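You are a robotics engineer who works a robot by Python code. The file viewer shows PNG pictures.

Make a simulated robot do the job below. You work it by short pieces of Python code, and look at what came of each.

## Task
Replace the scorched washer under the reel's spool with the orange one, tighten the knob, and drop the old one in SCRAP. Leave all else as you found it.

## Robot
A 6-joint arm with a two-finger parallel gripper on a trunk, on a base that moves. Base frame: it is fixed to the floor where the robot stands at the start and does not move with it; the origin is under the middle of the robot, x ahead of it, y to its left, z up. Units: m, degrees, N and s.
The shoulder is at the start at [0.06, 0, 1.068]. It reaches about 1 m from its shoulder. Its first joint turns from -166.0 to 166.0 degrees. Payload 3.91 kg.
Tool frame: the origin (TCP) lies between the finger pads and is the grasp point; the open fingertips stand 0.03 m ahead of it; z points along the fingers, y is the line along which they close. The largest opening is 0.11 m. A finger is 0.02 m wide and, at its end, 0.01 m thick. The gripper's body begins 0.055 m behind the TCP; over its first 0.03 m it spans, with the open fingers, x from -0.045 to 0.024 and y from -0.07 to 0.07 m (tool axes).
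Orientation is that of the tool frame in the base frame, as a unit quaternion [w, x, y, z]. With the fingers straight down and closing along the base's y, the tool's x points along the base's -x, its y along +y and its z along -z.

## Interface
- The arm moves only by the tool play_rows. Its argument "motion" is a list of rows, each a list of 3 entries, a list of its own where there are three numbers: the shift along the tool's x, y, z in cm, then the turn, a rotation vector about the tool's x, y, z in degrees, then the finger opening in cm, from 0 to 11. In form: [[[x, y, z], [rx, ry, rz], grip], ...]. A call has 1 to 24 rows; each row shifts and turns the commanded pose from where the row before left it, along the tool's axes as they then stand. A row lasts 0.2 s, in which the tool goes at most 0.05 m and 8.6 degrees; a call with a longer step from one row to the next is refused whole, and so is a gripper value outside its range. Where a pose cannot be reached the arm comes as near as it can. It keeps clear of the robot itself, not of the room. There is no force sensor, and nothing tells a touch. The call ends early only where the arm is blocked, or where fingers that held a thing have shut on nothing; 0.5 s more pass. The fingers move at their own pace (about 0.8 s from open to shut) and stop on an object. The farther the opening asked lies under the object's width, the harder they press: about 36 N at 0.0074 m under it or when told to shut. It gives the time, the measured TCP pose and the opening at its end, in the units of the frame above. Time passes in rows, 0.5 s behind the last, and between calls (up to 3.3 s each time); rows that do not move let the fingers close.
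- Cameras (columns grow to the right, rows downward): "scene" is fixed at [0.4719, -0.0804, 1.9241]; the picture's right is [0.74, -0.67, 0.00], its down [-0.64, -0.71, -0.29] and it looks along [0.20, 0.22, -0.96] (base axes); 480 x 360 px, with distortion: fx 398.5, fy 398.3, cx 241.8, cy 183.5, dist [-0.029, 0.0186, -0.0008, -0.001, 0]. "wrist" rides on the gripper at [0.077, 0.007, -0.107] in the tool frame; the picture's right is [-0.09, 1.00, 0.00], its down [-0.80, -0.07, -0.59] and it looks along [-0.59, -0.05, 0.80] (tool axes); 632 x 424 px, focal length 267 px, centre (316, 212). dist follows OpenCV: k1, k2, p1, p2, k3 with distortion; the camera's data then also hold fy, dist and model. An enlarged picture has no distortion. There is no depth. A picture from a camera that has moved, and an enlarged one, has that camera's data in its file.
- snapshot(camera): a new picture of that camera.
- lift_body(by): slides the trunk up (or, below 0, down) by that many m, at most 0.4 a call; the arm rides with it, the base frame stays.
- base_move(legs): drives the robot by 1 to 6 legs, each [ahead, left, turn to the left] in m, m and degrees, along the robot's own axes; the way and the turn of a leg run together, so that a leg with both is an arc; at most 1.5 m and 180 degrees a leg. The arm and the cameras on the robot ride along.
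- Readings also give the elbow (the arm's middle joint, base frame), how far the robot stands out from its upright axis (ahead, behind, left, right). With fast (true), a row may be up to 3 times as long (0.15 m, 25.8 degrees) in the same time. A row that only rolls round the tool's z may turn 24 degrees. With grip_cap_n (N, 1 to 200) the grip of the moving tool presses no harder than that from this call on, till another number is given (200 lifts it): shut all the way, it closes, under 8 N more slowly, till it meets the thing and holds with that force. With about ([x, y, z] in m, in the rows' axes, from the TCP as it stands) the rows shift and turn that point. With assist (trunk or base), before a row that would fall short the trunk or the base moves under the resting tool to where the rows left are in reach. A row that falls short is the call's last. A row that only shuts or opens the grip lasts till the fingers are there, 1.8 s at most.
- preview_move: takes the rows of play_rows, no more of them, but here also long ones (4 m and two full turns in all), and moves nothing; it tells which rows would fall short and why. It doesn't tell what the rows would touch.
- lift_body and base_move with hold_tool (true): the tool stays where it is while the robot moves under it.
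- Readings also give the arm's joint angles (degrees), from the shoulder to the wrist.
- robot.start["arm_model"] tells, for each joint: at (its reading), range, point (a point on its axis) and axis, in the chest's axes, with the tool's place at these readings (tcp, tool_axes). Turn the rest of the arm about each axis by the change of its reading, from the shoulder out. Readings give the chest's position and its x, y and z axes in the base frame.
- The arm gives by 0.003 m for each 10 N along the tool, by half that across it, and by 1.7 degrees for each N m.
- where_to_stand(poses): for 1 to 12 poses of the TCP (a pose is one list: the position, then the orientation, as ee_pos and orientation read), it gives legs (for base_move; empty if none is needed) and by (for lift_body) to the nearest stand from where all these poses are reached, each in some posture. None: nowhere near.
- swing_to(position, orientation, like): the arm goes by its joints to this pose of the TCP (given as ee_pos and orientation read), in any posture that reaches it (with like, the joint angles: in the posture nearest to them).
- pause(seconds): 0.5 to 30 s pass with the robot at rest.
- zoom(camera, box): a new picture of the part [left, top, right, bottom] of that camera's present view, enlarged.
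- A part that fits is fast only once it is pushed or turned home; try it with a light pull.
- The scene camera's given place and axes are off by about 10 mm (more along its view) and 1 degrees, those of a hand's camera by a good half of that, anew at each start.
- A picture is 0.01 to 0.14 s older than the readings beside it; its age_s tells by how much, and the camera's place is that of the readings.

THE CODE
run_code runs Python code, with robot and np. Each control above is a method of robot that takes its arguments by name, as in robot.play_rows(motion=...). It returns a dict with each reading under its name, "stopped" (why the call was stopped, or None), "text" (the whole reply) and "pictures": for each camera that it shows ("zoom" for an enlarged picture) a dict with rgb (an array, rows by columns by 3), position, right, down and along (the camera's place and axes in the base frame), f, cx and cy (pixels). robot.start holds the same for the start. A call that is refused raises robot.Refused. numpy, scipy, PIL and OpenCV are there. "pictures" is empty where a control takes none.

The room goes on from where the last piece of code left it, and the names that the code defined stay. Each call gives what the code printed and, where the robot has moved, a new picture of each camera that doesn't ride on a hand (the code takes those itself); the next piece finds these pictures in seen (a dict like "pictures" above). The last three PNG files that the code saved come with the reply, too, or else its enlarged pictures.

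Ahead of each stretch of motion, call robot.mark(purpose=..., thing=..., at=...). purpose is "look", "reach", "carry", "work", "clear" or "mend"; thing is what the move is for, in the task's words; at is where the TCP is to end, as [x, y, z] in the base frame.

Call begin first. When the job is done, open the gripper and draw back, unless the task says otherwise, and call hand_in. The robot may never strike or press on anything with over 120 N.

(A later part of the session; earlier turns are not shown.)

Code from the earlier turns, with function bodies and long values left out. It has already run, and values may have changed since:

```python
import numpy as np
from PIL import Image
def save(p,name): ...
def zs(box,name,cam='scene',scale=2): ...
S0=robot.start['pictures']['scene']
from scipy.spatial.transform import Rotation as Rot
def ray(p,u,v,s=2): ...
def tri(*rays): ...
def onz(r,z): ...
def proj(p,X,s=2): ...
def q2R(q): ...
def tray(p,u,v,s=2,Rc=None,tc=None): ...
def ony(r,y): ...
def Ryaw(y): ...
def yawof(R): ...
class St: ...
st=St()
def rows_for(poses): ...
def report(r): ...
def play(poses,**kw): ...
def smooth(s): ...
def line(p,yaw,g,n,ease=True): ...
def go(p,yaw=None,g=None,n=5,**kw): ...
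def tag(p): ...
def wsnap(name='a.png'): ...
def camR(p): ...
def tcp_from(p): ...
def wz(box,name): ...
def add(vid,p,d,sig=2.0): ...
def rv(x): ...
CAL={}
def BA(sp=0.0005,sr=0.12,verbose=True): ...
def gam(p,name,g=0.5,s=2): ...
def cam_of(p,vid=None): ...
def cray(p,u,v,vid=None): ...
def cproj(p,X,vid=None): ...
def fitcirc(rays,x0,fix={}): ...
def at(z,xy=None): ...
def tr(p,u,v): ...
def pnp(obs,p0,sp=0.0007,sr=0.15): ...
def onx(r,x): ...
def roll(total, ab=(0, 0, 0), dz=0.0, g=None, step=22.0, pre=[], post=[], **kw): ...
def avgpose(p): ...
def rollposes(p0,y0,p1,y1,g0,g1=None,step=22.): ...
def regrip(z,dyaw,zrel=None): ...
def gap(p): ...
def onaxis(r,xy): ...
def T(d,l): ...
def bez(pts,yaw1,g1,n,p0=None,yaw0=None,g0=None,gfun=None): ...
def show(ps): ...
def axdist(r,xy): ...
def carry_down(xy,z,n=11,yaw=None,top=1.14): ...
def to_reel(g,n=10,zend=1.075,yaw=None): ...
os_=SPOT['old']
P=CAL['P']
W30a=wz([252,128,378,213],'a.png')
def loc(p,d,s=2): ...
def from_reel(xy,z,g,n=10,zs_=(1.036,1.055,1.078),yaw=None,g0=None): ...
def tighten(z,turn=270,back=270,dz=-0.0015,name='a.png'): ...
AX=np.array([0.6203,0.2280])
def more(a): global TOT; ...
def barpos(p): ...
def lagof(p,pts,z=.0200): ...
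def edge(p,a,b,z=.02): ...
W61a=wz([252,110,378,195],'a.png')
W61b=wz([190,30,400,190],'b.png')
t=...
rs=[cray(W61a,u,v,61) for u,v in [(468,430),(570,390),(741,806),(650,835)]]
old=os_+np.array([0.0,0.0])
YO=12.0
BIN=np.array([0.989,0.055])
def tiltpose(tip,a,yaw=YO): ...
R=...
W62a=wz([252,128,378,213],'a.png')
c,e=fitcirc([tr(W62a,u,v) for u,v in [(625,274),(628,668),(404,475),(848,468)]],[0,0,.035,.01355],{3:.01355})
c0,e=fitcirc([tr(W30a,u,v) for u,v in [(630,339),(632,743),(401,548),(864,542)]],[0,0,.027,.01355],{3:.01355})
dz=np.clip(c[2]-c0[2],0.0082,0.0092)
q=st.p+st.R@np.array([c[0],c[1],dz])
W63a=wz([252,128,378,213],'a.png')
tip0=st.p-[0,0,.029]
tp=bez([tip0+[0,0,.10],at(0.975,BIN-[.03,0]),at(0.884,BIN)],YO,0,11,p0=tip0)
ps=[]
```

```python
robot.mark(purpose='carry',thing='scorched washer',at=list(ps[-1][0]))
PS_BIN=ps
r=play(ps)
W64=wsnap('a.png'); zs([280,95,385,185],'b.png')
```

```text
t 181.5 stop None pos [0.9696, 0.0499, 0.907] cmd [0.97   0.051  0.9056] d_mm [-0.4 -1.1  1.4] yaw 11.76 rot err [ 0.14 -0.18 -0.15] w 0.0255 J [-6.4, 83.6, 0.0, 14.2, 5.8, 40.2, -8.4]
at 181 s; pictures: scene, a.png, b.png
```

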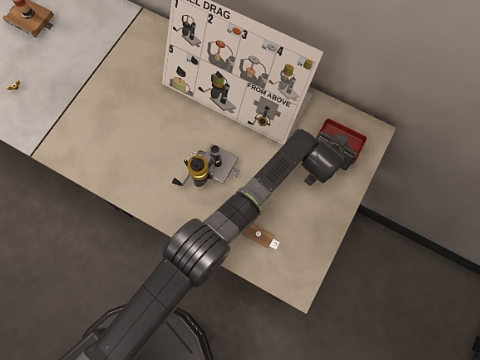

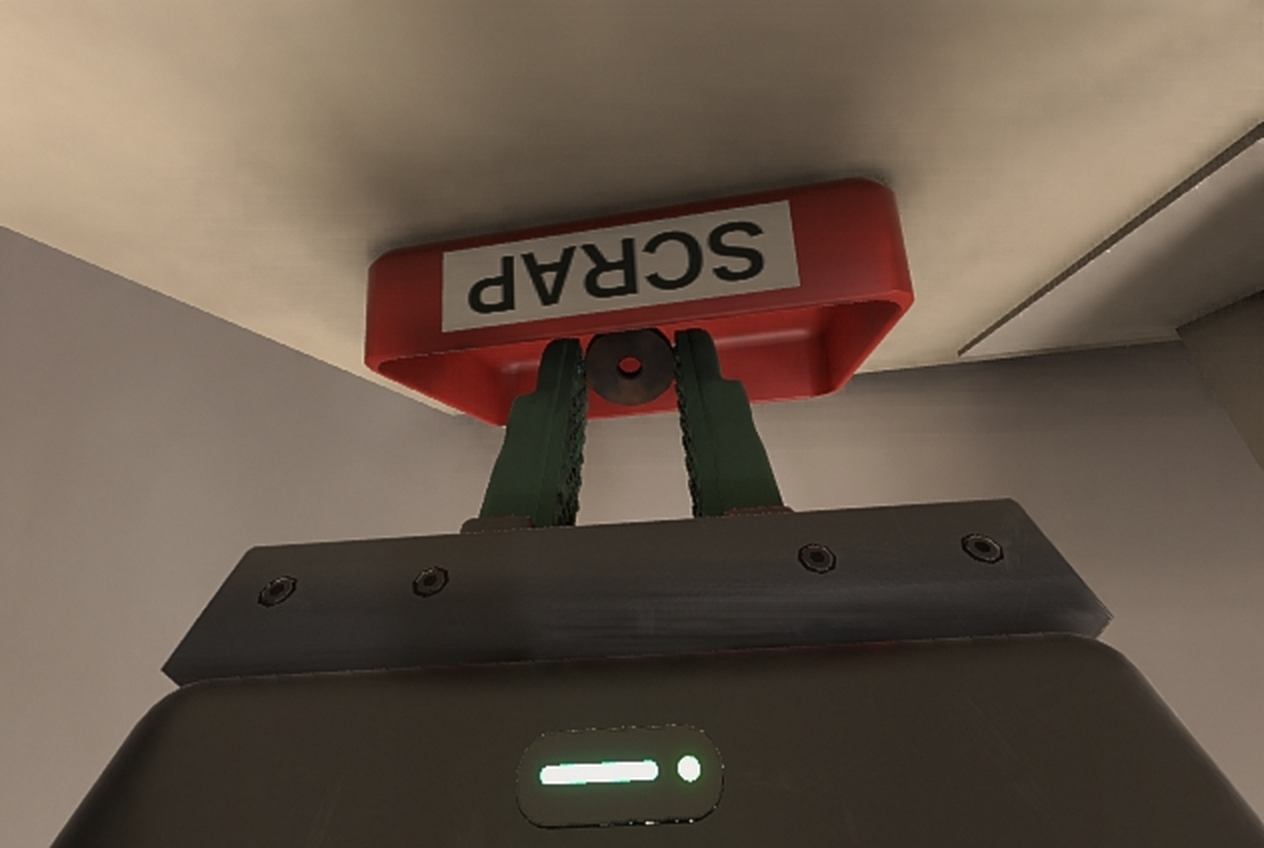

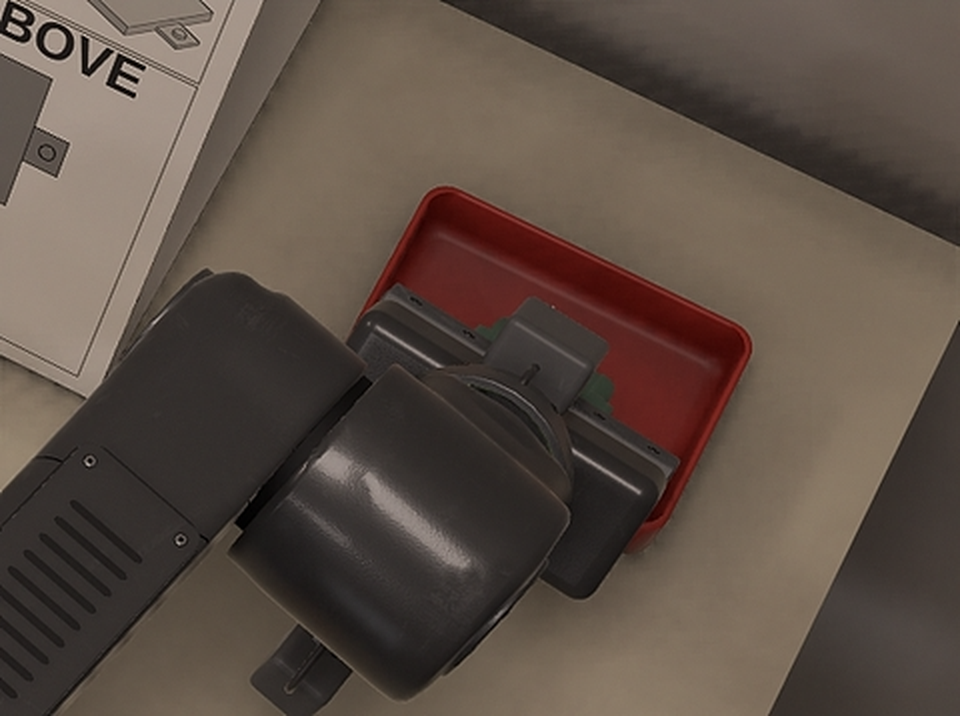

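```python
END=np.array([0.60,-0.10,1.10])
robot.mark(purpose='clear',thing='scorched washer',at=list(END+[0,0,.029]))
tip0=at(0.884,BIN)
tp=bez([tip0+[-.05,-.005,.10],[0.78,-0.03,1.07],END],YO,0,12,p0=tip0)
ps=[(st.p,st.R,4.6)]
for i,(p_,_,_) in enumerate(tp):
    a=42*(1-smooth(min(1,max(0,(i-1)/10.0)))); q_,R_=tiltpose(p_,a); ps.append((q_,R_,4.6 if i<2 else min(9,4.6+0.7*(i-1))))
print(robot.preview_move(motion=rows_for(ps))['text'])
r=play(ps)
zs([300,110,380,170],'a.png'); Sz9=zs([165,135,245,195],'b.png')
Sf=robot.snapshot(camera='scene')['pictures']['scene']
Image.fromarray(np.hstack([S0['rgb'],Sf['rgb']])).resize((1440,540),Image.LANCZOS).save('c.png')
```

```text
every row is in reach
Traceback (most recent call last):
  File "code75", line 9, in <module>
    r=play(ps)
  File "code8", line 19, in play
    r=robot.play_rows(motion=rows,**kw)
Refused: row 6 steps farther than a row can; nothing moved
at 181 s; pictures: scene
```

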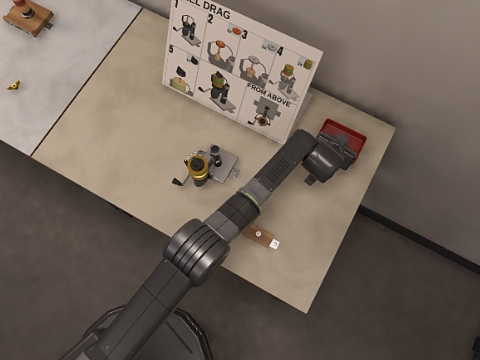

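```python
tp=bez([tip0+[-.05,-.005,.10],[0.78,-0.03,1.07],END],YO,0,14,p0=tip0)
ps=[(st.p,st.R,4.6)]
for i,(p_,_,_) in enumerate(tp):
    a=42*(1-smooth(min(1,max(0,(i-1)/12.0)))); q_,R_=tiltpose(p_,a); ps.append((q_,R_,4.6 if i<2 else min(9,4.6+0.7*(i-1))))
r=play(ps)
zs([300,110,380,170],'a.png'); Sz9=zs([165,135,245,195],'b.png')
Sf=robot.snapshot(camera='scene')['pictures']['scene']
Image.fromarray(np.hstack([S0['rgb'],Sf['rgb']])).resize((1440,540),Image.LANCZOS).save('c.png')
```

```text
t 186.0 stop None pos [0.6, -0.0986, 1.1317] cmd [ 0.6   -0.1    1.129] d_mm [0.  1.4 2.7] yaw 12.29 rot err [-0.1  -0.13  0.29] w 0.0908 J [3.6, 33.9, 0.0, 66.8, 0.0, 79.0, -15.9]
at 186 s; pictures: scene, a.png, b.png, c.png
```

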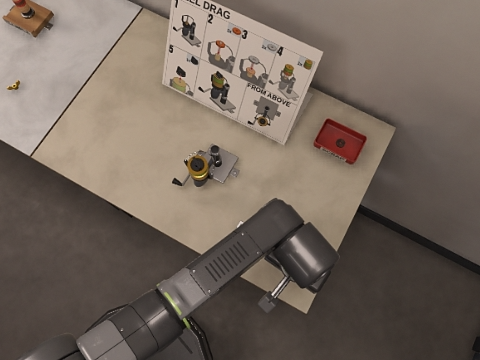

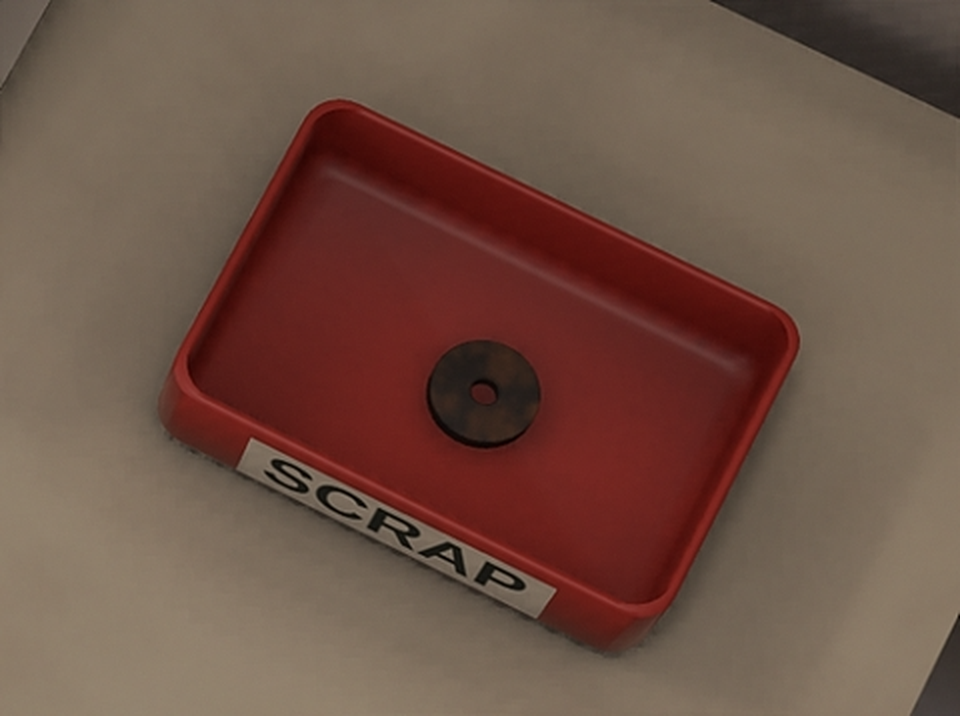

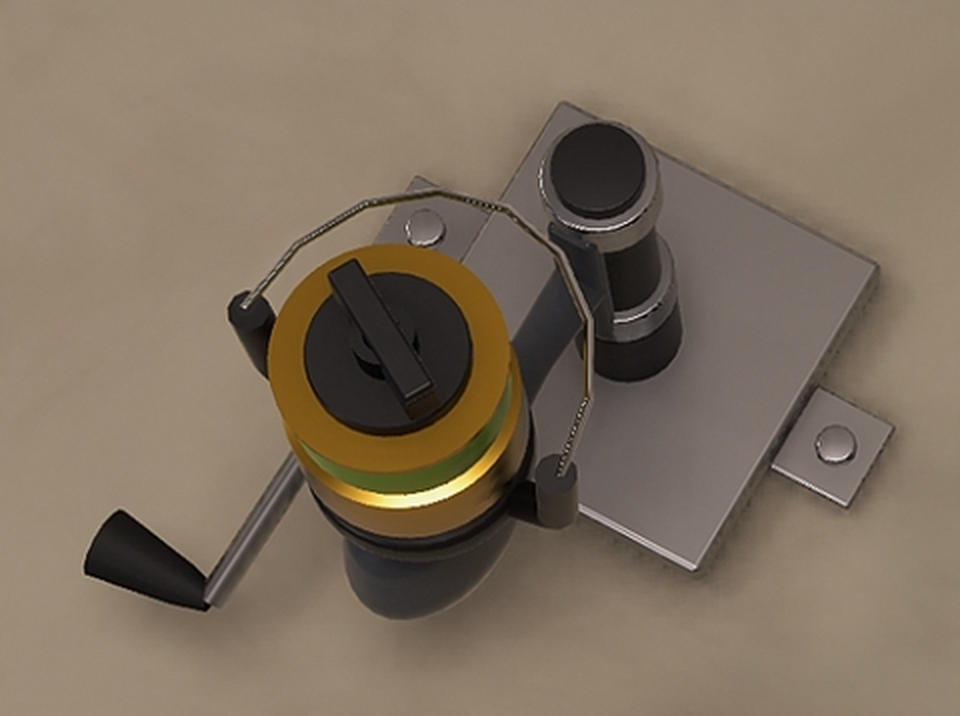

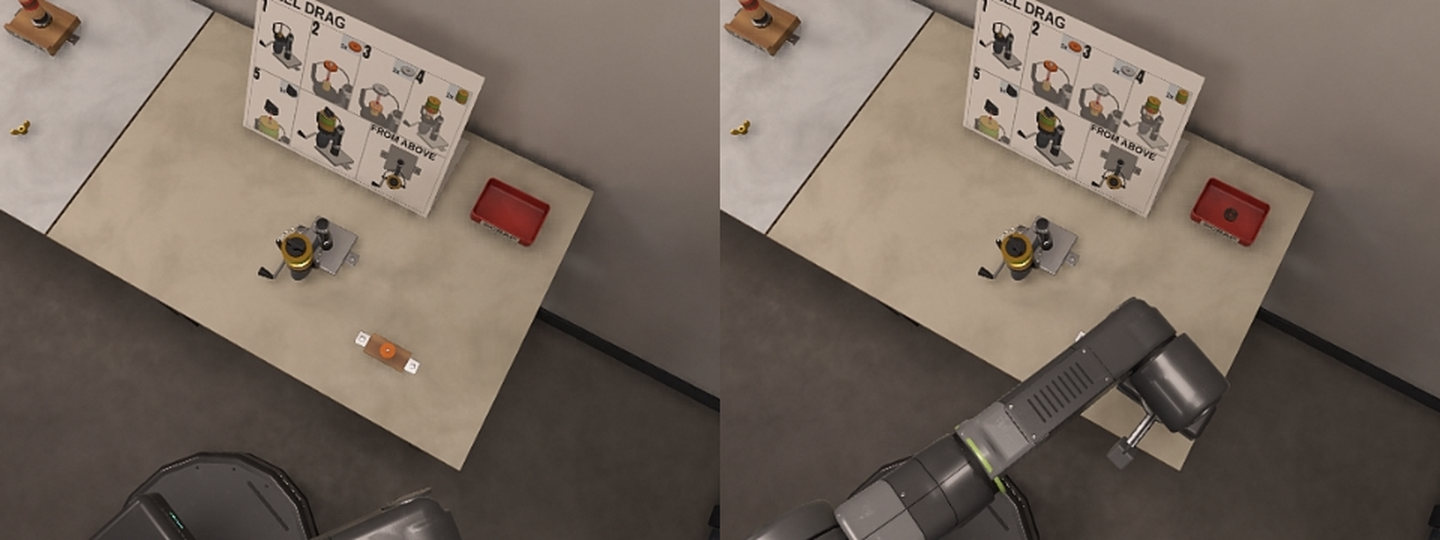

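Request:
hand_in()

```text
Handed in.
```

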